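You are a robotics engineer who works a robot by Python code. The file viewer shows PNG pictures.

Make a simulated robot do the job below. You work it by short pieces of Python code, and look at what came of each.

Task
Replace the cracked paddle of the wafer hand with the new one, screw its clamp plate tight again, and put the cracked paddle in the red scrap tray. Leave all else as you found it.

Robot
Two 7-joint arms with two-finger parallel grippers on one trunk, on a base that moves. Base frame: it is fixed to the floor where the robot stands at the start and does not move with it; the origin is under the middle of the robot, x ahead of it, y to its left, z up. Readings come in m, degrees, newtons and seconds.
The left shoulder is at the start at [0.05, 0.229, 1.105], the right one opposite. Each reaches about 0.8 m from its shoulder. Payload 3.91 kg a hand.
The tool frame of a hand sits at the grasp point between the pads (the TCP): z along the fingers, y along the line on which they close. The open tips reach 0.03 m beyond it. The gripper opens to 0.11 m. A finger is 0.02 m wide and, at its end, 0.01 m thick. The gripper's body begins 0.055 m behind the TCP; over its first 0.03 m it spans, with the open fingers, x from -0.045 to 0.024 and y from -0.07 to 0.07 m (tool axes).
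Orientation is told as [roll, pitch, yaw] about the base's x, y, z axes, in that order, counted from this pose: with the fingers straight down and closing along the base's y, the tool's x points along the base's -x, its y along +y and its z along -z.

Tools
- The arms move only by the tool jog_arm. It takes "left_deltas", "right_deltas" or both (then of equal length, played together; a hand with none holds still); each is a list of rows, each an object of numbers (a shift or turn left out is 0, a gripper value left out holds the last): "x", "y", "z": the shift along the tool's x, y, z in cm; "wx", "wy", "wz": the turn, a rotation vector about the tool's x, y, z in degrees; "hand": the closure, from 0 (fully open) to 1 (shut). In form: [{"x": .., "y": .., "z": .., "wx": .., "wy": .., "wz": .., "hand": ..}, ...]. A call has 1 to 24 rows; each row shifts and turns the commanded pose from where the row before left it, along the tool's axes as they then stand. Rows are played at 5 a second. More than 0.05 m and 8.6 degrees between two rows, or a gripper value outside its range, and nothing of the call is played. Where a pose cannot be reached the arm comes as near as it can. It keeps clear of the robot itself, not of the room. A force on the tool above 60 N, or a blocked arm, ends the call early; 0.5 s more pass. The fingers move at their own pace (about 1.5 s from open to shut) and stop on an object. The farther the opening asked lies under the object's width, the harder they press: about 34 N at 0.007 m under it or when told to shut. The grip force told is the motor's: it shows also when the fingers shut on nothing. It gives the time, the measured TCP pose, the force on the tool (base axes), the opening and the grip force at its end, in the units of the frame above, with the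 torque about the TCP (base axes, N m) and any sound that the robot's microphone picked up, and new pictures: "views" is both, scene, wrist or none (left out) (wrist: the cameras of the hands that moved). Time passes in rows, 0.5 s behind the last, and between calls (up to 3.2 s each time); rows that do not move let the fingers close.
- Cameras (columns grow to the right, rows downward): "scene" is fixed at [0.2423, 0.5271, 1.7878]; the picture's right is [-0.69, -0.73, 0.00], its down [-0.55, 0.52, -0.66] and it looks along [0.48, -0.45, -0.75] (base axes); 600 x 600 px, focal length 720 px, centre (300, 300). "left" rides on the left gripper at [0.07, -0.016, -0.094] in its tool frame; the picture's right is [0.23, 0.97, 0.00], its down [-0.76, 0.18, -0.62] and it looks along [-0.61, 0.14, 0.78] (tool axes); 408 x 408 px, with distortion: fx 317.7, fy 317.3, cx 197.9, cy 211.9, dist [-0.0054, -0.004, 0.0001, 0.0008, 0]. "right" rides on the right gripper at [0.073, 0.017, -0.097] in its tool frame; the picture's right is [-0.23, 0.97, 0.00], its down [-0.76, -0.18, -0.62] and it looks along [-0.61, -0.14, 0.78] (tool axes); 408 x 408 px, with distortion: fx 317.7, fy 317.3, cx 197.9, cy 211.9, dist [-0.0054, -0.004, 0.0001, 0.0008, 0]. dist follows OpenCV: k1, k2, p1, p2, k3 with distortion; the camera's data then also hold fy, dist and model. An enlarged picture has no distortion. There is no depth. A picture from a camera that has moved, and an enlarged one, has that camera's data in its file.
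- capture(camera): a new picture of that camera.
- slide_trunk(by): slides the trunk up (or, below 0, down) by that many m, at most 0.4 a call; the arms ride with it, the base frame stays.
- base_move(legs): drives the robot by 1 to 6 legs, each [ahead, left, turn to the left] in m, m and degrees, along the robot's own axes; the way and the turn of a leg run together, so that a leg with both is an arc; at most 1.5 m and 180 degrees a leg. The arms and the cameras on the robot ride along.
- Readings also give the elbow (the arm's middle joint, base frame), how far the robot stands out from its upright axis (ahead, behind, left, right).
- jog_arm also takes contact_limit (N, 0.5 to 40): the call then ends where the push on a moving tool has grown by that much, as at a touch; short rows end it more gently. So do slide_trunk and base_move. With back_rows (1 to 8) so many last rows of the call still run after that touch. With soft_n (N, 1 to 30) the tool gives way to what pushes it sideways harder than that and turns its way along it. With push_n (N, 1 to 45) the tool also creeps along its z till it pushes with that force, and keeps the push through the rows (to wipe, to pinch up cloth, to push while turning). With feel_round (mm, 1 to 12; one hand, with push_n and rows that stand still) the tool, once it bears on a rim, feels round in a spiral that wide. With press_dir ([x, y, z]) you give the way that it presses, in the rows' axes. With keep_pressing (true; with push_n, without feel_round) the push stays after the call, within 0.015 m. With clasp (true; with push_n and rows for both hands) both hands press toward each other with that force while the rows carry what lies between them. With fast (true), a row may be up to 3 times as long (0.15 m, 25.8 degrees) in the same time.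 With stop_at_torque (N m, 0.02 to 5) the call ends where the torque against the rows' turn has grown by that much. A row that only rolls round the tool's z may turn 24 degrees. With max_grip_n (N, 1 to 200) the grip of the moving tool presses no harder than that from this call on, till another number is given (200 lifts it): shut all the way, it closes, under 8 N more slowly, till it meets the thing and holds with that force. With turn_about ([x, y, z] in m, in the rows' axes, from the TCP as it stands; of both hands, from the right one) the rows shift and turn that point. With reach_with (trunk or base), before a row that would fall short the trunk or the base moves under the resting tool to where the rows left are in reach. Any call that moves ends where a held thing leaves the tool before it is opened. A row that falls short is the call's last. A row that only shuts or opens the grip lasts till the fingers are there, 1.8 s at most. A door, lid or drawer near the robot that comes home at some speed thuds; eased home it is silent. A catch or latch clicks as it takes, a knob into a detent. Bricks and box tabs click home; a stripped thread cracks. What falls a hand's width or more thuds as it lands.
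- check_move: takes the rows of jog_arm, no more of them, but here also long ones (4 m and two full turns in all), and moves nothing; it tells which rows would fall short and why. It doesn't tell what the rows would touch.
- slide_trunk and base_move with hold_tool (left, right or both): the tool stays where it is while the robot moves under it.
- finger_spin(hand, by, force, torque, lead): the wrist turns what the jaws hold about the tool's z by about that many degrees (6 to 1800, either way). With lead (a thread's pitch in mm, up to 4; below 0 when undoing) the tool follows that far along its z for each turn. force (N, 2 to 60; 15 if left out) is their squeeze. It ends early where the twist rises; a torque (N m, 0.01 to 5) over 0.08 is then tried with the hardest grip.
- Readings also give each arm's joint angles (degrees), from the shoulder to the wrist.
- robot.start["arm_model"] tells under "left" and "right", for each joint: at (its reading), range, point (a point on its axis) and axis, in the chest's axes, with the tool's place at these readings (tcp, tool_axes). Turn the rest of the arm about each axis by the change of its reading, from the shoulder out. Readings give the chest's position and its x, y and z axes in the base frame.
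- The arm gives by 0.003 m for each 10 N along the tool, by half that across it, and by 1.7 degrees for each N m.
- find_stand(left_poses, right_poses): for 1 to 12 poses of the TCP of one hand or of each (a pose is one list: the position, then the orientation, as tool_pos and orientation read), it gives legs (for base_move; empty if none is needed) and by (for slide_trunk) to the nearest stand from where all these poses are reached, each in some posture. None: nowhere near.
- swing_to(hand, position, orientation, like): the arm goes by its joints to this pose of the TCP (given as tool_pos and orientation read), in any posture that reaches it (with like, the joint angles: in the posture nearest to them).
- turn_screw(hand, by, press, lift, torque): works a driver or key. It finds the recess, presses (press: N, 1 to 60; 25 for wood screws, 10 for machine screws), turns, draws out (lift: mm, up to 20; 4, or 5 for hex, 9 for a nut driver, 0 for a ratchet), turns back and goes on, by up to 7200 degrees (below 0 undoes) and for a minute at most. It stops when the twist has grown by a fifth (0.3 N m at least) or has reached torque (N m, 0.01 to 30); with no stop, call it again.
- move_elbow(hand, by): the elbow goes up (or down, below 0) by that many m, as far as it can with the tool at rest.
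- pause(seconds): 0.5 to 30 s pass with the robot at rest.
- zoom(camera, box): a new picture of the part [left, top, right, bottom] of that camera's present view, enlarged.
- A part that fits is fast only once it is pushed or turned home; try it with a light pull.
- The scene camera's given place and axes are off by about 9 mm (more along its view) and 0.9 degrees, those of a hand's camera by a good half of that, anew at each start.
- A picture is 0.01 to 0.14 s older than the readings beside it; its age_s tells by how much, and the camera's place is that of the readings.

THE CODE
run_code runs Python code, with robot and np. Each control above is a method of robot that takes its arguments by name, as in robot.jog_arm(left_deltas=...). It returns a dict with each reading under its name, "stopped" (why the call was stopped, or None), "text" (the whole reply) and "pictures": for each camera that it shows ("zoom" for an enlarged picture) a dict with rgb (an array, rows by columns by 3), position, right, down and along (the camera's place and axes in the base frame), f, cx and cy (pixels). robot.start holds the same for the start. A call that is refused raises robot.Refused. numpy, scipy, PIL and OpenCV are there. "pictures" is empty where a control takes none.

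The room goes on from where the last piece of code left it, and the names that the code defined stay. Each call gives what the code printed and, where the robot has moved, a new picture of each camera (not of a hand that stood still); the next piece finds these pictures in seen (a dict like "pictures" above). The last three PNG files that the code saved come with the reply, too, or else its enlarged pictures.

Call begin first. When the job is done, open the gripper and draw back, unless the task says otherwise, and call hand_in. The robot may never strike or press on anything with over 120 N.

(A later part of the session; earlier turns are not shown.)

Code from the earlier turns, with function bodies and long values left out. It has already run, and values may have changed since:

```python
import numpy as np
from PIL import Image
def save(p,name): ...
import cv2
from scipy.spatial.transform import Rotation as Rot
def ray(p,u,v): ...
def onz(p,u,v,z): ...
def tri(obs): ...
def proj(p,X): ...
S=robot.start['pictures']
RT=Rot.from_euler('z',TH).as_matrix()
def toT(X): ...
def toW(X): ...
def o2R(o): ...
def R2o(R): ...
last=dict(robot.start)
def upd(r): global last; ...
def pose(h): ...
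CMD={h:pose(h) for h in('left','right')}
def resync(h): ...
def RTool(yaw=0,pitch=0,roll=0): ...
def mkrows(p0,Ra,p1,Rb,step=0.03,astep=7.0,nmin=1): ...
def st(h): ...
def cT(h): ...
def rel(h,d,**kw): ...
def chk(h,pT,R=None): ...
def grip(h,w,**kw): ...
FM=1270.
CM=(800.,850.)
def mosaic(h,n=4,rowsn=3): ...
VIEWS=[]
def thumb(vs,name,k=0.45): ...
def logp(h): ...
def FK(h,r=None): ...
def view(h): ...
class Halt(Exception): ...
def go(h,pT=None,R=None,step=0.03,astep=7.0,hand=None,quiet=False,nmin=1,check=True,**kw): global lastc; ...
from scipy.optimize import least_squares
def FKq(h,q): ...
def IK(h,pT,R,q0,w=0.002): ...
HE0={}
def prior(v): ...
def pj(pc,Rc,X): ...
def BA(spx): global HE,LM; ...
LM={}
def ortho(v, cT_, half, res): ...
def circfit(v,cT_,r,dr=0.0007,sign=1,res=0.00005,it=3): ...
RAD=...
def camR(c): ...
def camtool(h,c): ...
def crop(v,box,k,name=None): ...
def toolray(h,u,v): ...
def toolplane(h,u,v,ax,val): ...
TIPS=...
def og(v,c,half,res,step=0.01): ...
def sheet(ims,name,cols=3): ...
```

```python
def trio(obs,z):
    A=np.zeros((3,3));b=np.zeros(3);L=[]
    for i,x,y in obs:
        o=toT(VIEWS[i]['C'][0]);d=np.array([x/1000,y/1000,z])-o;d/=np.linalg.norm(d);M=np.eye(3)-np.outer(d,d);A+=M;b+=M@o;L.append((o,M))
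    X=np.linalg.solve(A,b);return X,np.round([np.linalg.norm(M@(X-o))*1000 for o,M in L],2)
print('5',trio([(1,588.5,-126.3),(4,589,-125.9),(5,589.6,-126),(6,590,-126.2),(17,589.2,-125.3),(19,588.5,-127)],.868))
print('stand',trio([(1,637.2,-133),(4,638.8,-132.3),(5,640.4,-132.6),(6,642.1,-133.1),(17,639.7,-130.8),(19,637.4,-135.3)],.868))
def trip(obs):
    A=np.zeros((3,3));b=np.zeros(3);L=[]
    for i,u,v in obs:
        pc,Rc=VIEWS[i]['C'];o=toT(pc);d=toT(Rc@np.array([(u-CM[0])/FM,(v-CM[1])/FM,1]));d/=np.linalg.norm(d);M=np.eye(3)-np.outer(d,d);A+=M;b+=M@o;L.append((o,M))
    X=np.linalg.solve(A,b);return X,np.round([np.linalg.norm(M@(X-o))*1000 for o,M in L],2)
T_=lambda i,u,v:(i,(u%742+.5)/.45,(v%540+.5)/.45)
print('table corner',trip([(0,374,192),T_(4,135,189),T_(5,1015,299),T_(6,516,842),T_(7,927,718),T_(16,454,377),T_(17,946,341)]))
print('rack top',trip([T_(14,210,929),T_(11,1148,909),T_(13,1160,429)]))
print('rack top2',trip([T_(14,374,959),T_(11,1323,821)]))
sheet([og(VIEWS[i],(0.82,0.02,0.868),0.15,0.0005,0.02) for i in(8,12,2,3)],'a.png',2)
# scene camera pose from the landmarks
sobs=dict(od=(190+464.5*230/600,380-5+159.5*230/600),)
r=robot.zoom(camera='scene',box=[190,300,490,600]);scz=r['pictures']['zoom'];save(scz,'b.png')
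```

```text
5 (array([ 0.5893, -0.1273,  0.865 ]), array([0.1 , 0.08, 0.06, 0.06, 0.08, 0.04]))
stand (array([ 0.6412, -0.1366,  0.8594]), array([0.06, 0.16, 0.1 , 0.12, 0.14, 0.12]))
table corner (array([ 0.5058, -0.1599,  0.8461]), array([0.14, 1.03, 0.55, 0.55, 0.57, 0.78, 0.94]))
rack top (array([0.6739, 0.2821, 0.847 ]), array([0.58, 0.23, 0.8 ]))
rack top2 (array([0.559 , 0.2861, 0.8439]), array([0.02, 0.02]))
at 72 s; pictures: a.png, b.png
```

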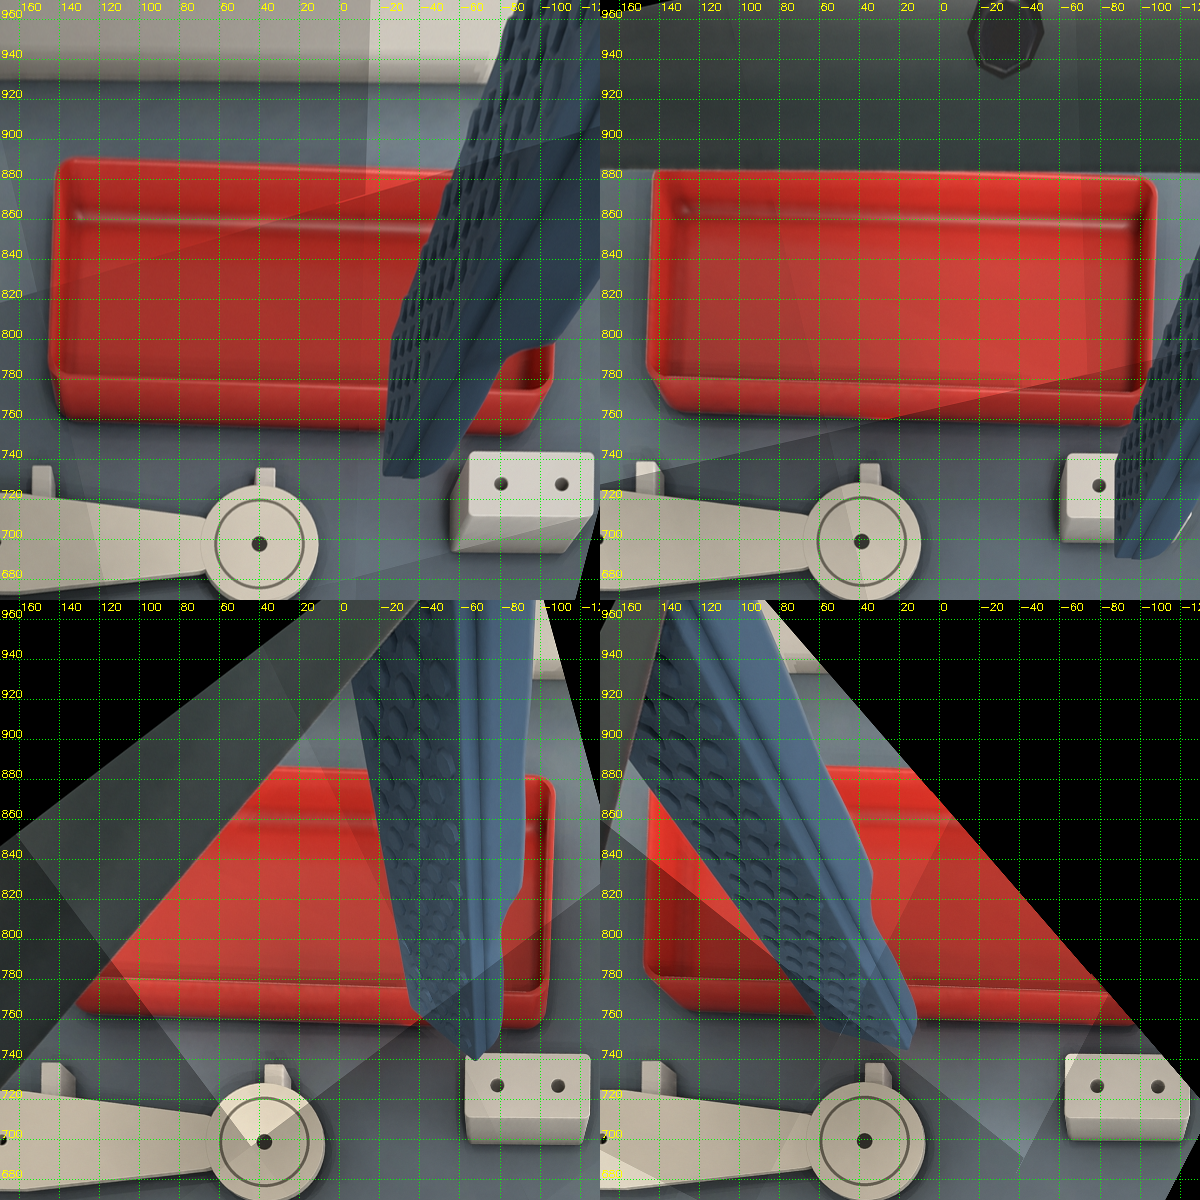

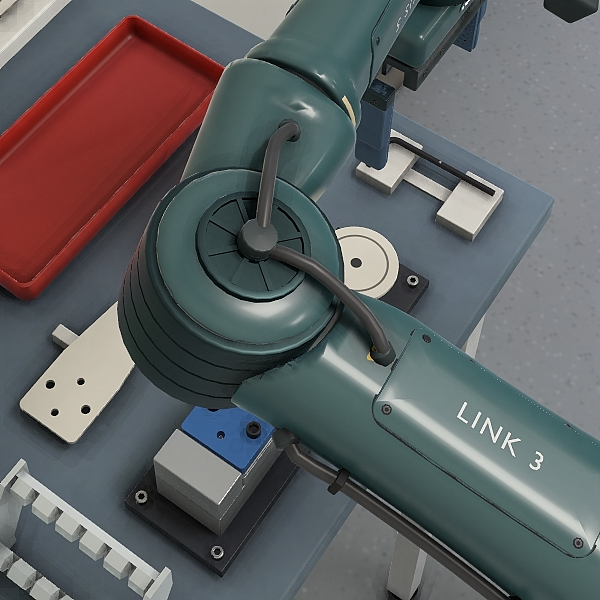

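```python
RAD.update(od=.00389,nd=.00385,h1=.00326,h2=.00326,bFR=.002,bBR=.002,bFL=.0019,bBL=.0019,dR=.00262,dL=.00262,nR=.00256,nL=.00256,nF=.00313,nB=.00313)
USE=set(LM)
def wait(s=0.6):
    return upd(robot.pause(seconds=s))
def setpose(v,p,R):
    t,Q=HE[v['h']];v['tool']=(p,R);v['C']=(p+R@t,R@Q)
def findc(v,cT_,r,search=0.004):
    # coarse search of a dark disc, then fine fit
    res=.0001;half=search+r*1.6;im=np.log(ortho(v,cT_,half,res).astype(np.float32).max(2)+25)
    m=int(r*1.5/res);yy,xx=np.mgrid[-m:m+1,-m:m+1];t=(np.hypot(xx,yy)>r/res).astype(np.float32)
    sc_=cv2.matchTemplate(im,t,cv2.TM_CCOEFF_NORMED);_,mx,_,(j,i)=cv2.minMaxLoc(sc_)
    c=np.array([cT_[0]-((i+m+.5)*res-half),cT_[1]-((j+m+.5)*res-half),cT_[2]])
    return (*circfit(v,c,r,dr=.0005),mx)
def look(h,sync=True,use=None,verbose=True):
    wait();v=view(h);p0,Q0=v['read'];p0=(p0+v['cmd'][0])/2;setpose(v,p0,Q0);ob={}
    for k in sorted(use or USE):
        u=pj(*v['C'],LM[k])[0]
        if (LM[k]-v['C'][0])@v['C'][1][:,2]<0.03 or not(40<u[0]<1610 and 40<u[1]<1150):continue
        c,r_,q,mx=findc(v,toT(LM[k]),RAD[k],.003)
        if mx>0.6 and abs(r_-RAD[k])<.0002 and q<(.00014 if k[0]=='b' else .00006): ob[k]=pj(*v['C'],toW(c))[0]
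    t,Q=HE[h]
    def f(x):
        p=p0+x[:3]/1000;R=Rot.from_rotvec(np.radians(x[3:])).as_matrix()@Q0
        e=(pj(p+R@t,R@Q,np.array([LM[k] for k in ob]))-np.array(list(ob.values()))).ravel()/.25 if ob else []
        return np.r_[e,x[:3]/.8,x[3:]/.08]
    s=least_squares(f,np.zeros(6),loss='soft_l1',f_scale=2);p=p0+s.x[:3]/1000;R=Rot.from_rotvec(np.radians(s.x[3:])).as_matrix()@Q0
    setpose(v,p,R);v['ob']=ob
    if verbose:print('view',len(VIEWS)-1,list(ob),'rms px %.2f'%(np.sqrt((s.fun[:-6]**2).mean())*.25 if ob else -1),'tool',toT(p),np.round(R2o(RT.T@R),2),'vs cmd',np.round(toT(p-CMD[h][0])*1000,2),np.round(toT(np.degrees(Rot.from_matrix(R@CMD[h][1].T).as_rotvec())),2),'vs read',np.round(toT(p-v['read'][0])*1000,1))
    if sync and len(ob)>=2: CMD[h]=(p,CMD[h][1])
    return v
grip('left',0.024)
go('left',(0.586,-0.127,0.96),RTool(-0.5))
v=look('left');Image.fromarray(v['img']).save('a.png')
```

```text
left T [ 0.5901 -0.0708  1.04  ] ori [-0.2  0.  -0. ] err mm [ 0.1 -0.8  0. ] deg [ 0.2 -0.   0. ] F [ 0.4 -0.3  1.5] M [0.   0.   0.02] w 0.0238 g 0.0 q [106.2, 9.2, -94.9, 92.7, -74.1, 86.9, -97.3] elb [0.54 0.23 1.24]
left T [ 0.5872 -0.1285  0.9586] ori [ 0.   0.1 -0.3] err mm [ 1.2 -1.5 -1.4] deg [ 0.   0.1 -0.2] F [-0.1 -0.2  0.3] M [ 0.02 -0.02 -0.04] w 0.0238 g 0.0 q [98.2, -1.8, -100.1, 84.5, -80.6, 80.5, -95.4] elb [0.54 0.17 1.19]
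view 20 ['bBR', 'bFR', 'nd'] rms px 0.13 tool [ 0.5864 -0.1284  0.959 ] [-0.08  0.1  -0.32] vs cmd [ 0.37 -1.42 -1.02] [-0.08  0.1   0.18] vs read [-0.9  0.1 -0.1]
at 75 s; pictures: scene, left, a.png
```

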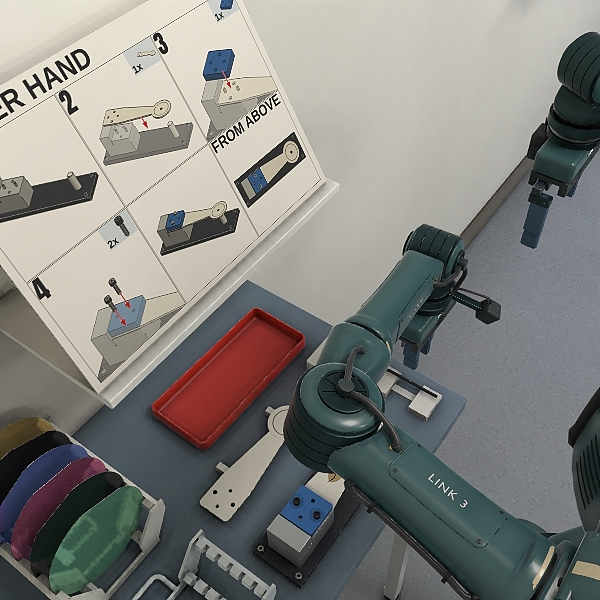

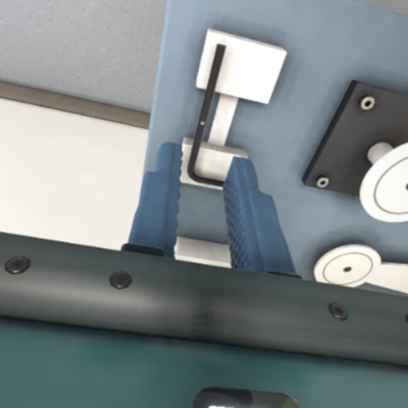

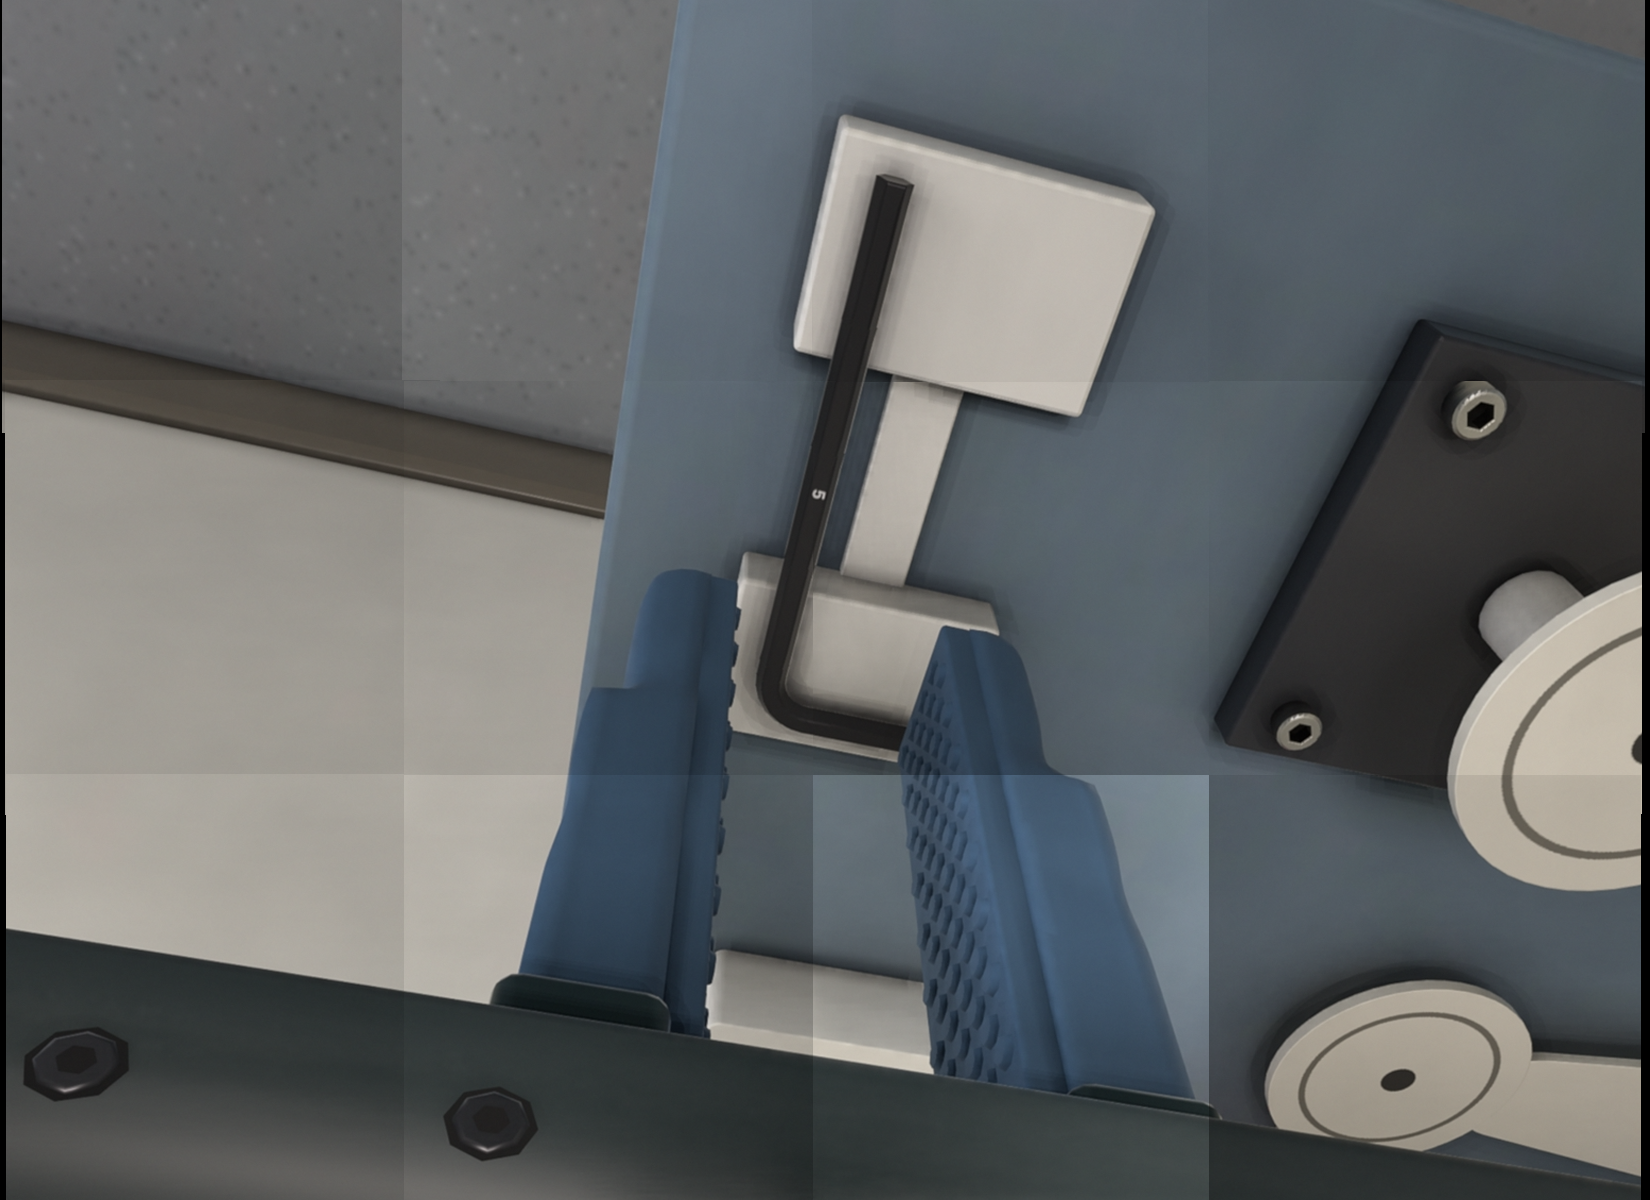

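```python
grip('left',0.016)
go('left',(0.586,-0.1272,0.905))
go('left',(0.586,-0.1272,0.886),step=0.005,contact_limit=4)
r=grip('left',0.0);print(r['text'])
wait()
r=robot.zoom(camera='left',box=[130,80,290,240]);save(r['pictures']['zoom'],'a.png')
```

```text
left T [ 0.5873 -0.1285  0.9591] ori [-0.1  0.1 -0.3] err mm [ 0.9 -0.   0.1] deg [ 0.1  0.1 -0.2] F [-0.2 -0.2  1.1] M [ 0.01 -0.02  0.  ] w 0.0159 g 0.1 q [98.2, -1.7, -100.1, 84.5, -80.6, 80.5, -95.4] elb [0.54 0.17 1.19]
left T [ 0.5861 -0.127   0.9046] ori [-0.1  0.2 -0.3] err mm [ 0.1  0.2 -0.4] deg [ 0.1  0.2 -0.2] F [-0.2  0.1  0.1] M [-0.01 -0.04 -0.02] w 0.0159 g 0.1 q [94.4, -2.7, -105.3, 83.8, -83.6, 75.1, -95.1] elb [0.54 0.16 1.17]
left T [ 0.5869 -0.1281  0.8864] ori [-0.1  0.2 -0.3] err mm [ 0.9 -0.9  0.4] deg [ 0.1  0.2 -0.2] F [ 0.6  0.2 -0.6] M [0.   0.01 0.06] w 0.0159 g 0.1 q [92.5, -3.1, -106.7, 83.0, -85.1, 73.5, -95.2] elb [0.54 0.16 1.16]
left T [ 0.5869 -0.1283  0.8865] ori [-0.1  0.1 -0.3] err mm [ 0.9 -1.1  0.5] deg [ 0.1  0.1 -0.2] F [ 0.5 -0.4  0.9] M [0.   0.   0.02] w 0.0045 g 34.1 q [92.5, -3.1, -106.7, 83.0, -85.1, 73.5, -95.1] elb [0.54 0.16 1.16]
time_s: 78.6
left_tool_pos: [0.6007, -0.0087, 0.8865]
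left_orientation: [-0.1, 0.1, 11.2]
left_ft_force: [0.6, -0.3, 0.9]
left_mean force: [0.2, 0.0, -0.02]
left_moment: [0.0, 0.0, 0.02]
left_width: 0.0045
left_grasp_force: 34.1
left_joint angles: [92.5, -3.1, -106.7, 83.0, -85.1, 73.5, -95.1]
left_elbow: [0.4999, 0.2637, 1.1581]
right_tool_pos: [0.5447, -0.1748, 1.1698]
right_orientation: [0.0, 0.4, 11.4]
right_ft_force: [-0.2, 0.2, -0.3]
right_mean force: [-0.24, -0.23, -0.19]
right_moment: [0.02, -0.01, 0.04]
right_width: 0.11
right_grasp_force: 0.0
right_joint angles: [127.3, 61.4, -89.0, 120.2, -56.0, 109.1, -115.2]
right_elbow: [0.4606, -0.4432, 1.2522]
left joints allow a turn about the tool's z of: [70.0, -270.0]
trunk travel left (down, up): [-0.374, 0.129]
robot x, y, heading: [0.1884, 0.0047, 11.1]
stands out: [0.448, 0.295, 0.295, 0.553]
chest position: [0.1862, 0.0046, 1.1496]
chest axes: [[0.9808, 0.1952, 0.0], [-0.1952, 0.9808, 0.0], [0.0, 0.0, 1.0]]
at 79 s; pictures: scene, left, a.png
```

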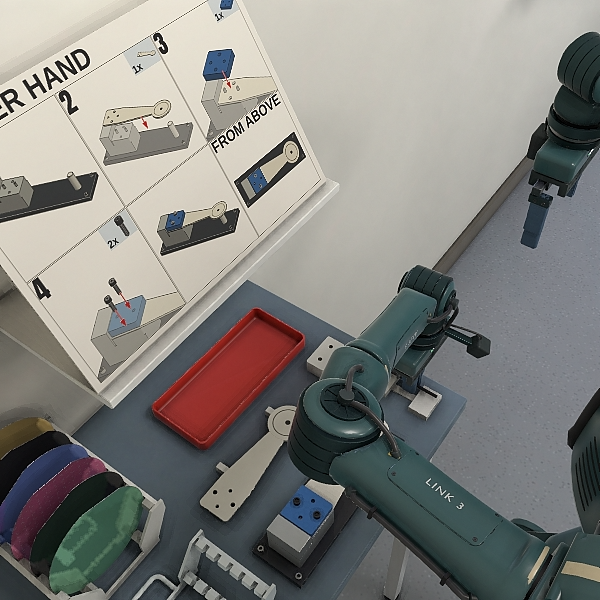

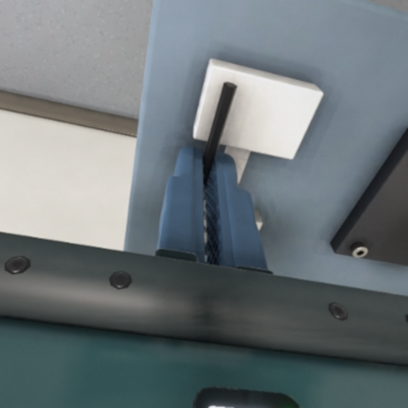

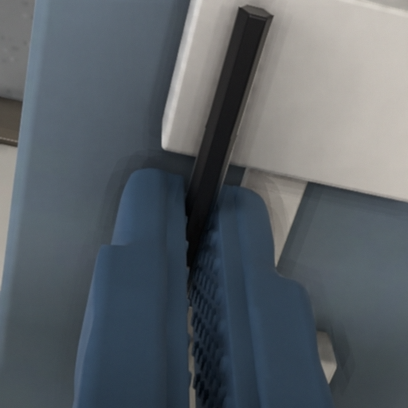

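```python
KEYPICK=(cT('left').copy(),CMD['left'][1].copy())
rel('left',[0,0,0.02],step=0.01);rel('left',[0,0,0.12])
def handover(K,yaw,pitch,xo=0.003):
    # K: position (T) of the key's corner (axes' crossing)
    RL=RTool(yaw,pitch);pL=toW(K)-RL@np.array([-0.049,0,0.0235])
    RR=np.c_[-RL[:,1],-RL[:,2],RL[:,0]];pR=toW(K)-RR@np.array([xo,0,0])
    return toT(pL),RL,toT(pR),RR
for K,yaw,pitch in [((0.60,-0.10,1.05),-45,-60),((0.60,-0.10,1.05),-45,-80),((0.60,-0.10,1.05),-30,-70),((0.60,-0.06,1.05),-50,-75),((0.60,-0.10,1.05),-20,-70)]:
    pL,RL,pR,RR=handover(K,yaw,pitch);print(K,yaw,pitch,IK('left',pL,RL,np.array(last['left_joint angles'])),IK('right',pR,RR,np.array(last['right_joint angles'])))
    chk('left',pL,RL);chk('right',pR-toT(RR[:,2])*0.06,RR)
```

```text
left T [ 0.5864 -0.1273  0.9054] ori [-0.1  0.2 -0.3] err mm [ 0.4 -0.1 -0.6] deg [ 0.1  0.2 -0.2] F [-1.   0.2 -0.6] M [ 0.02  0.01 -0.01] w 0.0045 g 34.3 q [94.4, -2.6, -105.1, 83.9, -83.7, 75.2, -95.1] elb [0.54 0.16 1.17]
left T [ 0.5862 -0.1276  1.0255] ori [-0.1  0.2 -0.3] err mm [ 0.2 -0.4 -0.5] deg [ 0.1  0.2 -0.2] F [ 0.   0.7 -0.1] M [-0.01  0.    0.  ] w 0.0045 g 34.3 q [104.8, -1.1, -95.0, 83.6, -74.5, 86.5, -96.6] elb [0.54 0.17 1.23]
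(0.6, -0.1, 1.05) -45 -60 (array([  90.1,   31.8,  -98.5,  136.1, -154.9,   61. , -100.6]), 0.0017501775112712453) (array([  95.4,   32.4,  -85.8,   92.1,  -56.2,   88.7, -163.6]), 0.0008601927802169235)
every row is in reach
right hand would fall short: row 2, 3 (row 2: the arm would meet the other arm; short by 0.049 m and 12.0 degrees; the last pose is in reach with the trunk moved by 0.1 m; with reach_with the robot looks for a place from which the rows are in reach)
(0.6, -0.1, 1.05) -45 -80 (array([  12.7,   13.8,  -39.4,  133.2, -164. ,   52.5, -172. ]), 1.7705128883081298) (array([ 103.5,   29. ,  -91.2,   99.1,  -68.4,   89.2, -154.7]), 0.0007139029505967942)
left hand would fall short: row 5 (row 5: joint 5 at its end (1 is at the shoulder); short by 0.012 m and 20.0 degrees; another posture of the arm reaches the last pose; with reach_with the robot looks for a place from which the rows are in reach)
right hand would fall short: row 2, 3 (row 2: the arm would meet the other arm; short by 0.051 m and 11.0 degrees; the last pose is in reach with the trunk moved by -0.2 m; with reach_with the robot looks for a place from which the rows are in reach)
(0.6, -0.1, 1.05) -30 -70 (array([ 126.6,   -3.2, -132.3,  135.5, -164. ,   75.7,  -36.1]), 0.012840164556871005) (array([  94.8,   27.6,  -82.3,   92.1,  -65.2,   97.5, -172. ]), 0.0015158928559721248)
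every row is in reach
right hand would fall short: row 2, 3, 4 (row 2: the arm would meet the other arm; short by 0.014 m and 4.0 degrees; the last pose is in reach with the trunk moved by 0.1 m; with reach_with the robot looks for a place from which the rows are in reach)
(0.6, -0.06, 1.05) -50 -75 (array([  37.2,   40.5,  -58.5,  137.5, -164. ,   46.6, -140.3]), 0.004997474419090075) (array([ 101.8,   24.1,  -90. ,   94.8,  -65.9,   86.2, -149.2]), 0.0007458869530555897)
every row is in reach
right hand would fall short: row 2, 3 (row 2: the arm would meet the other arm; short by 0.073 m and 13.0 degrees; the last pose is in reach with the trunk moved by -0.2 m; with reach_with the robot looks for a place from which the rows are in reach)
(0.6, -0.1, 1.05) -20 -70 (array([ 104.1,    4.2, -115.5,  132.2, -160.5,   94.6,  -58.6]), 0.0016569551939020644) (array([  79. ,   21. ,  -60.2,   92.9,  -78.3,  115. , -172. ]), 1.5214539509588476)
every row is in reach
right hand would fall short: row 2, 3, 4 (row 2: the arm would meet the other arm; short by 0.014 m and 5.0 degrees; the last pose is in reach with the trunk moved by 0.1 m; with reach_with the robot looks for a place from which the rows are in reach)
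at 81 s; pictures: scene, left
```

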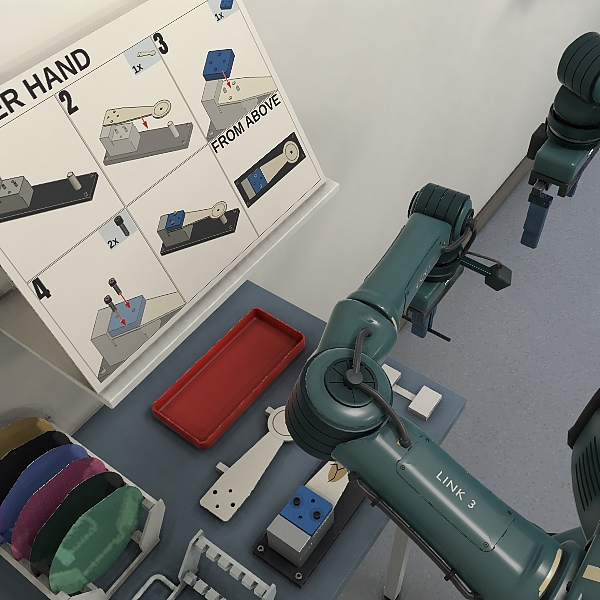

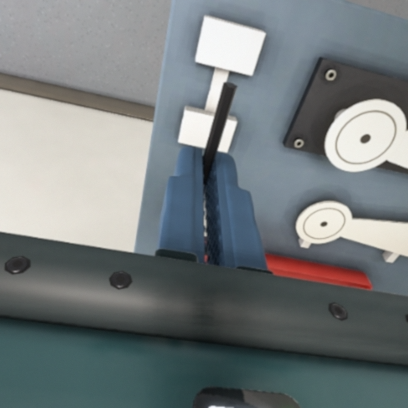

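```python
def margin(h,q):
    lo,hi=np.array(robot.start['arm_model'][h]['range']).T;return float(np.min(np.minimum(q-lo,hi-q)))
res=[]
for K in[(0.62,-0.06,1.03),(0.66,-0.06,1.03),(0.66,0.0,1.05),(0.64,-0.1,1.0)]:
  for yaw in(-45,-60,-75):
    for pitch in(-40,-55):
        pL,RL,pR,RR=handover(K,yaw,pitch);a,ea=IK('left',pL,RL,np.array([100,20,-95,110,-100,60,-120.]));b,eb=IK('right',pR,RR,np.array([100,25,-90,95,-60,85,-140.]))
        res.append((min(margin('left',a),margin('right',b))-100*(ea+eb),K,yaw,pitch,a,b))
for x in sorted(res,key=lambda x:-x[0])[:10]:print(x)
```

```text
(14.605635485501036, (0.62, -0.06, 1.03), -60, -55, array([  90.4,   47.1,  -98.5,  129.3, -128.2,   35.3, -138.4]), array([  91.7,   30.1,  -86. ,   90.2,  -57.9,   77.6, -152.2]))
(13.690417200412783, (0.66, -0.06, 1.03), -60, -55, array([  92.7,   44.7, -100.6,  120.9, -119.9,   30.5, -146.7]), array([  91.5,   25.5,  -85.7,   78.4,  -57.3,   81.5, -158.2]))
(12.52868681132844, (0.64, -0.1, 1.0), -75, -55, array([ 115.5,   26.8, -134.2,  112.3, -123.2,   -2.6, -136. ]), array([  90. ,   38.7,  -88.9,   94.8,  -62.2,   68.9, -144.2]))
(12.105842601614741, (0.62, -0.06, 1.03), -60, -40, array([  99.4,   41.5,  -97.6,  125.2, -104.7,   48.9, -148.6]), array([  83.8,   32.6,  -80.5,   87.2,  -49.2,   76.1, -159.8]))
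(12.090320619524196, (0.64, -0.1, 1.0), -60, -55, array([  85.3,   37.8,  -98.4,  121.3, -135.2,   35.5, -134.6]), array([  88.8,   34. ,  -87.2,   87.1,  -58.5,   78.9, -159.8]))
(7.069532307502493, (0.66, -0.06, 1.03), -60, -40, array([  97.6,   39.8,  -96.3,  116.7,  -99.7,   48.2, -157.4]), array([  84.2,   27.3,  -79.9,   74.9,  -48.9,   81.2, -164.8]))
(5.500170079984807, (0.66, 0.0, 1.05), -60, -55, array([  93.9,   56.5,  -98. ,  123.3, -102.1,   30.5, -166.3]), array([  93.6,   16. ,  -85. ,   72.3,  -57.1,   81. , -154.4]))
(5.244442980129196, (0.62, -0.06, 1.03), -45, -55, array([  86.6,   41. ,  -95.3,  135.2, -146.4,   55.8, -112.7]), array([  91. ,   24.9,  -84.9,   82.5,  -55.7,   87.6, -166.6]))
(4.830223820107107, (0.62, -0.06, 1.03), -75, -55, array([ 126.5,   31.8, -141.9,  119.9, -128. ,   -6.9, -129.6]), array([  93.4,   34.6,  -87.9,   97.8,  -62.3,   68. , -136. ]))
(4.308602613608688, (0.64, -0.1, 1.0), -60, -40, array([  96.8,   32.5, -100.8,  117.7, -110.2,   45.9, -144.8]), array([  81.2,   35.5,  -81.4,   82.5,  -49.1,   79.3, -167.6]))
at 81 s; pictures: none, as the robot has not moved
```

```python
KH=(0.62,-0.06,1.03)
pL,RL,pR,RR=handover(KH,-60,-55)
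go('left',pL,RL)
grip('right',0.04)
go('right',pR-toT(RR[:,2])*0.08,RR)
vr=look('right',sync=False);vl=look('left',sync=False)
Image.fromarray(vr['img']).save('a.png');Image.fromarray(vl['img']).save('b.png')
```

```text
left T [ 0.5957 -0.0179  1.0021] ori [  0.6 -55.1 -60.3] err mm [-0.6  1.1 -1.2] deg [-0.4 -0.1  0.2] F [-0.4 -0.4  0.4] M [ 0.01 -0.02 -0.01] w 0.0045 g 34.4 q [95.5, 46.3, -104.9, 129.8, -132.6, 32.6, -132.3] elb [0.46 0.4  1.17]
right T [ 0.499  -0.2799  1.1697] ori [ 0.   0.4 -0.1] err mm [0.  0.  0.2] deg [0. 0. 0.] F [-0.8 -0.4  0.6] M [-0.01  0.01  0.01] w 0.0398 g 0.1 q [127.1, 61.5, -89.1, 120.4, -56.2, 108.9, -115.2] elb [ 0.36 -0.52  1.25]
right T [ 0.6452 -0.0978  1.0956] ori [34.8  0.1 30.1] err mm [-0.4  0.5  0.1] deg [ 0.2  0.1 -0. ] F [ 0.3 -0.6 -0.9] M [ 0.01 -0.01  0.  ] w 0.0398 g 0.0 q [98.8, 32.2, -85.5, 83.5, -51.4, 86.2, -156.3] elb [ 0.5  -0.41  1.2 ]
view 21 ['bBR', 'bFR', 'h1', 'h2', 'nd', 'od'] rms px 0.06 tool [ 0.646  -0.0988  1.0954] [34.75 -0.02 29.79] vs cmd [ 0.47 -0.6  -0.18] [-0.21 -0.14 -0.21] vs read [ 0.5 -1.5 -0.1]
view 22 ['h1', 'h2'] rms px 0.12 tool [ 0.5947 -0.0179  1.001 ] [  0.41 -54.98 -60.03] vs cmd [-1.61  1.09 -2.32] [ 0.13 -0.2   0.3 ] vs read [-1.4  0.  -0.9]
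at 89 s; pictures: scene, right, left, a.png, b.png
```

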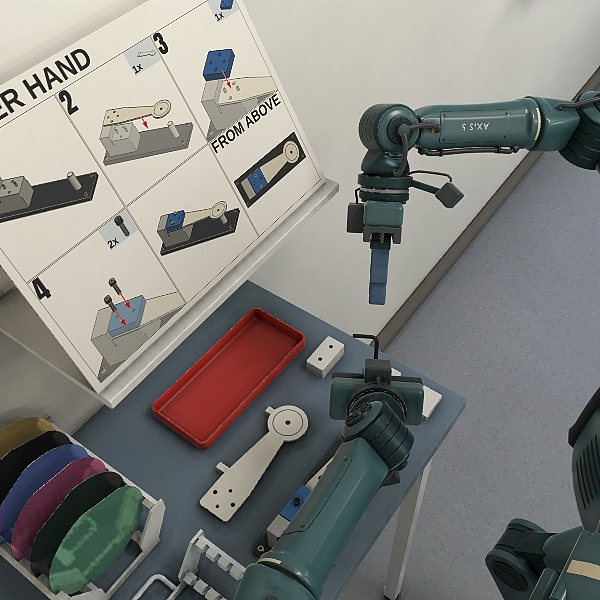

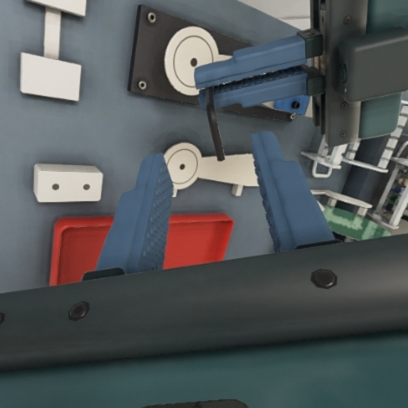

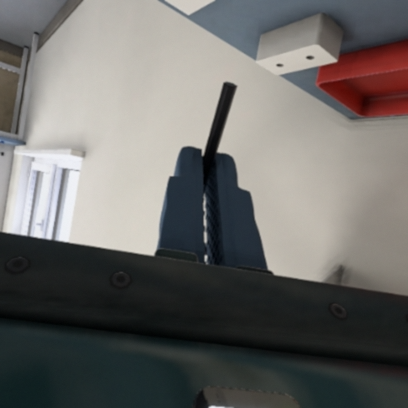

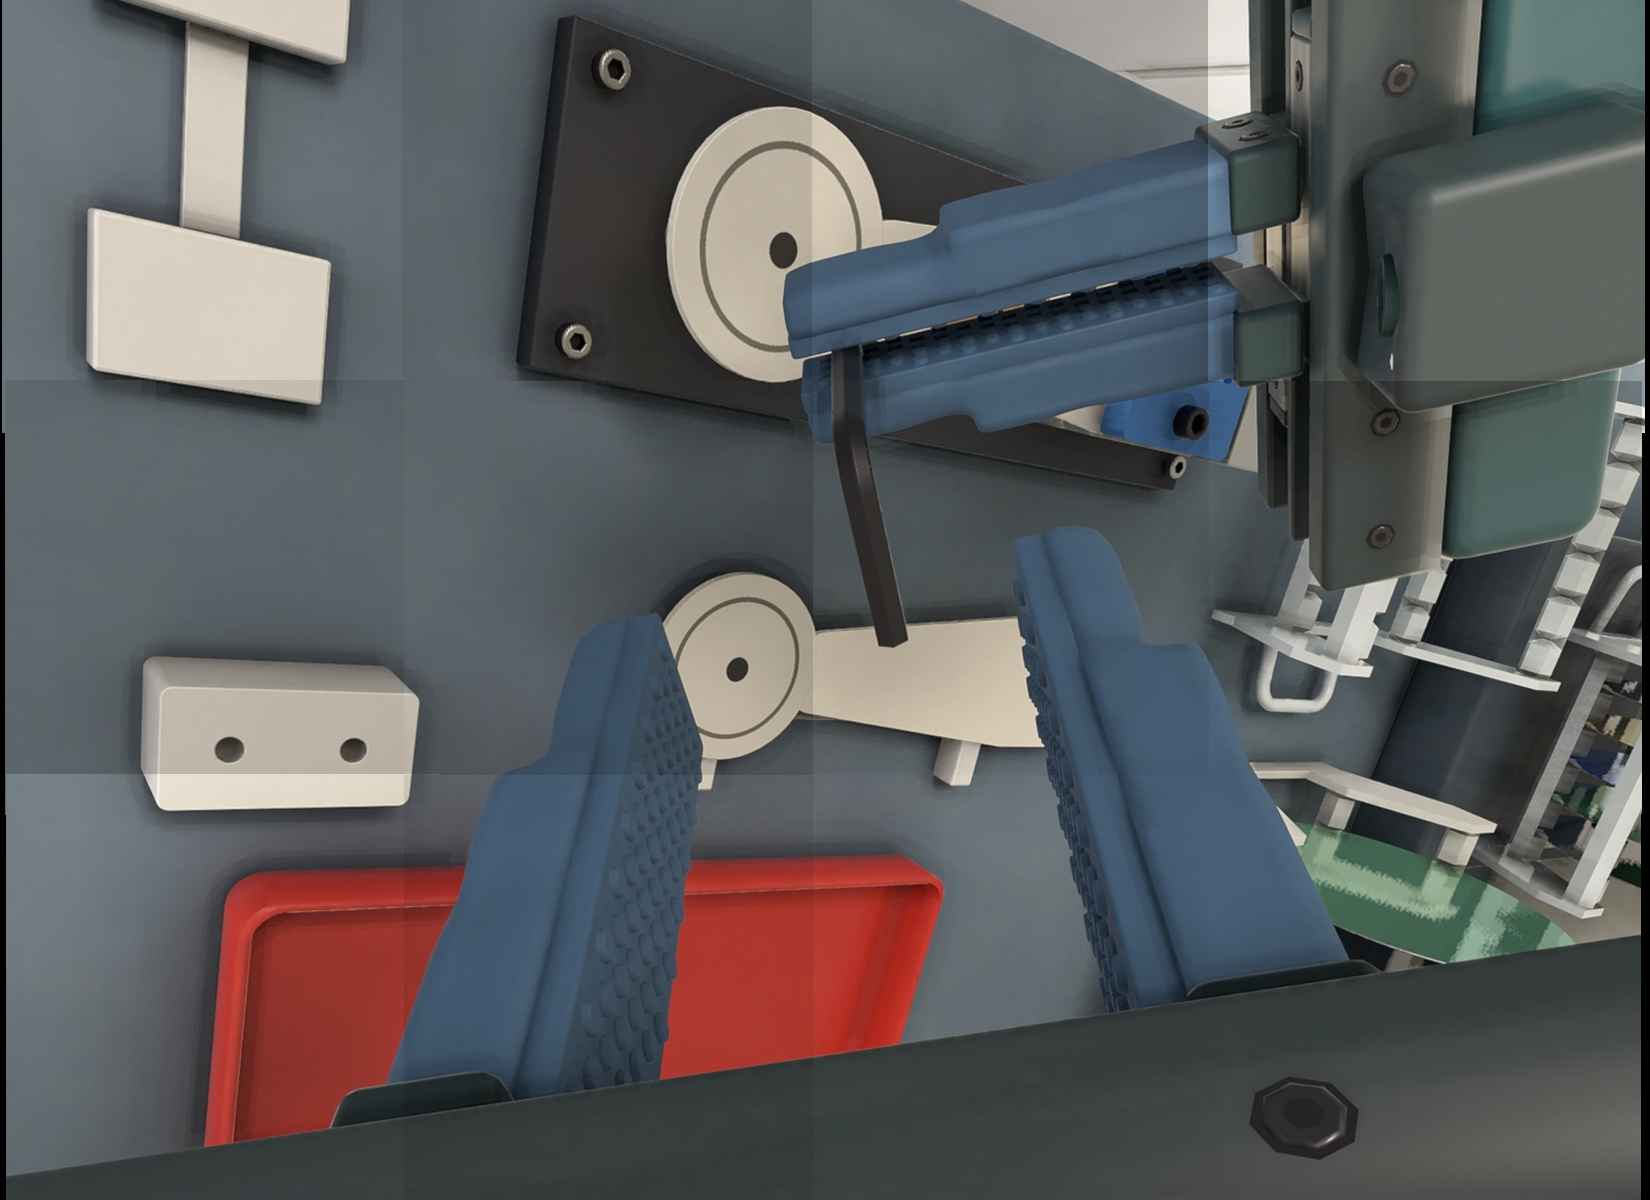

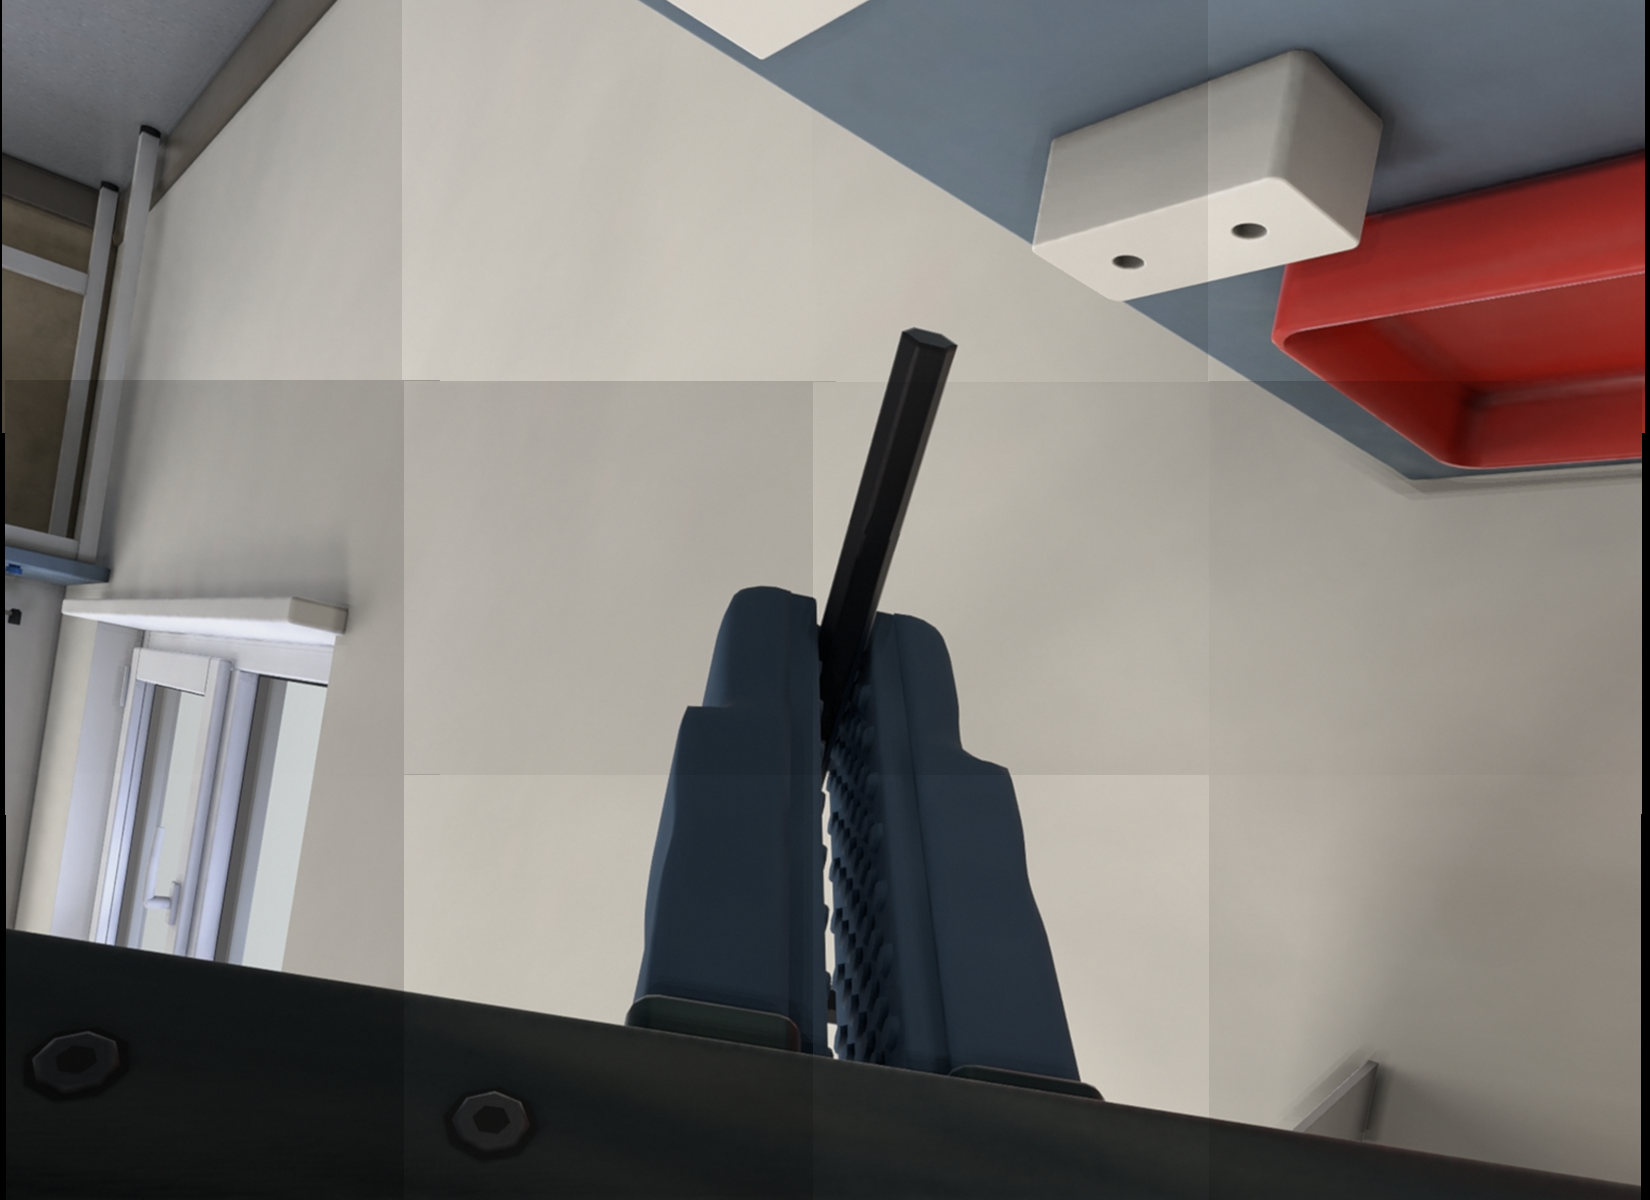

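```python
print('tip in left frame',toolplane('left',930,338,2,0.0237))
pl,Rl=vl['tool'];pr,Rr_=vr['tool']
keyL=np.array([[0.0425,0,0.0237],[-0.012,0,0.0237],[-0.042,0,0.0237],[-0.047,0.002,0.0237],[-0.049,0.008,0.0237],[-0.049,0.032,0.0237]])
W=pl+keyL@Rl.T;print((W-pr)@Rr_*1000)
im=vr['img'].copy()
for u in pj(*vr['C'],W): cv2.circle(im,(int(u[0]),int(u[1])),2,(255,255,0),-1)
Image.fromarray(cv2.resize(im[200:700,700:1050],None,fx=2,fy=2)).save('a.png')
r=robot.zoom(camera='scene',box=[320,270,420,370]);save(r['pictures']['zoom'],'b.png')
```

```text
tip in left frame [0.0439 0.0002 0.0237]
[[  4.1934   1.3735 174.683 ]
 [  4.0852   1.1233 120.1837]
 [  4.0256   0.9856  90.1841]
 [  2.0158   0.9816  85.188 ]
 [ -3.9879   1.0292  83.1997]
 [-27.9868   1.2564  83.2463]]
at 89 s; pictures: a.png, b.png
```

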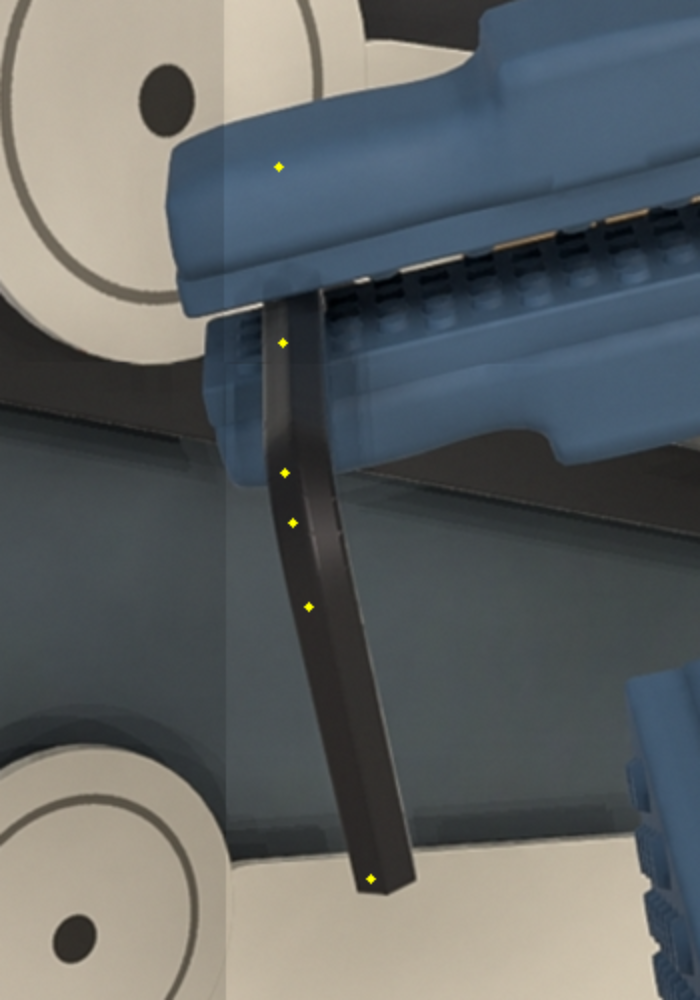

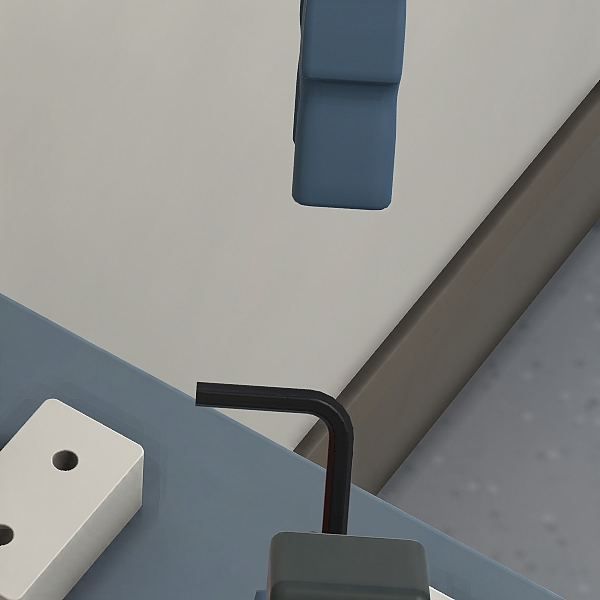

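```python
def relt(h,d,**kw): return go(h,toT(CMD[h][0]+CMD[h][1]@np.array(d,float)),**kw)
grip('right',0.02)
relt('right',[0.001,0.002,0.04])
relt('right',[0,0,0.042],step=0.01,contact_limit=4)
wait()
r=robot.zoom(camera='scene',box=[320,285,420,385]);save(r['pictures']['zoom'],'b.png')
r=robot.zoom(camera='right',box=[130,90,290,250]);save(r['pictures']['zoom'],'a.png')
```

```text
right T [ 0.6456 -0.0976  1.0956] ori [34.8  0.  29.8] err mm [0.1 0.7 0.1] deg [ 0.2 -0.1  0.2] F [0.4 0.2 0.4] M [ 0.02 -0.    0.02] w 0.0199 g 0.1 q [98.9, 32.2, -85.5, 83.6, -51.5, 86.0, -156.1] elb [ 0.5  -0.41  1.2 ]
right T [ 0.6328 -0.0769  1.0639] ori [34.7  0.  29.8] err mm [ 0.4  0.6 -0. ] deg [ 0.3 -0.1  0.2] F [-0.1  0.   0.2] M [ 0.01 -0.02  0.02] w 0.0199 g 0.1 q [95.9, 31.5, -86.5, 88.0, -54.1, 80.9, -153.8] elb [ 0.51 -0.41  1.18]
right T [ 0.6204 -0.0561  1.0293] ori [34.8  0.  29.8] err mm [ 0.   0.5 -0.2] deg [ 0.2 -0.1  0.2] F [0.8 0.  0.2] M [0.01 0.01 0.02] w 0.0199 g 0.0 q [93.0, 30.2, -88.9, 91.1, -57.0, 75.2, -152.4] elb [ 0.51 -0.4   1.17]
at 93 s; pictures: scene, right, b.png, a.png
```

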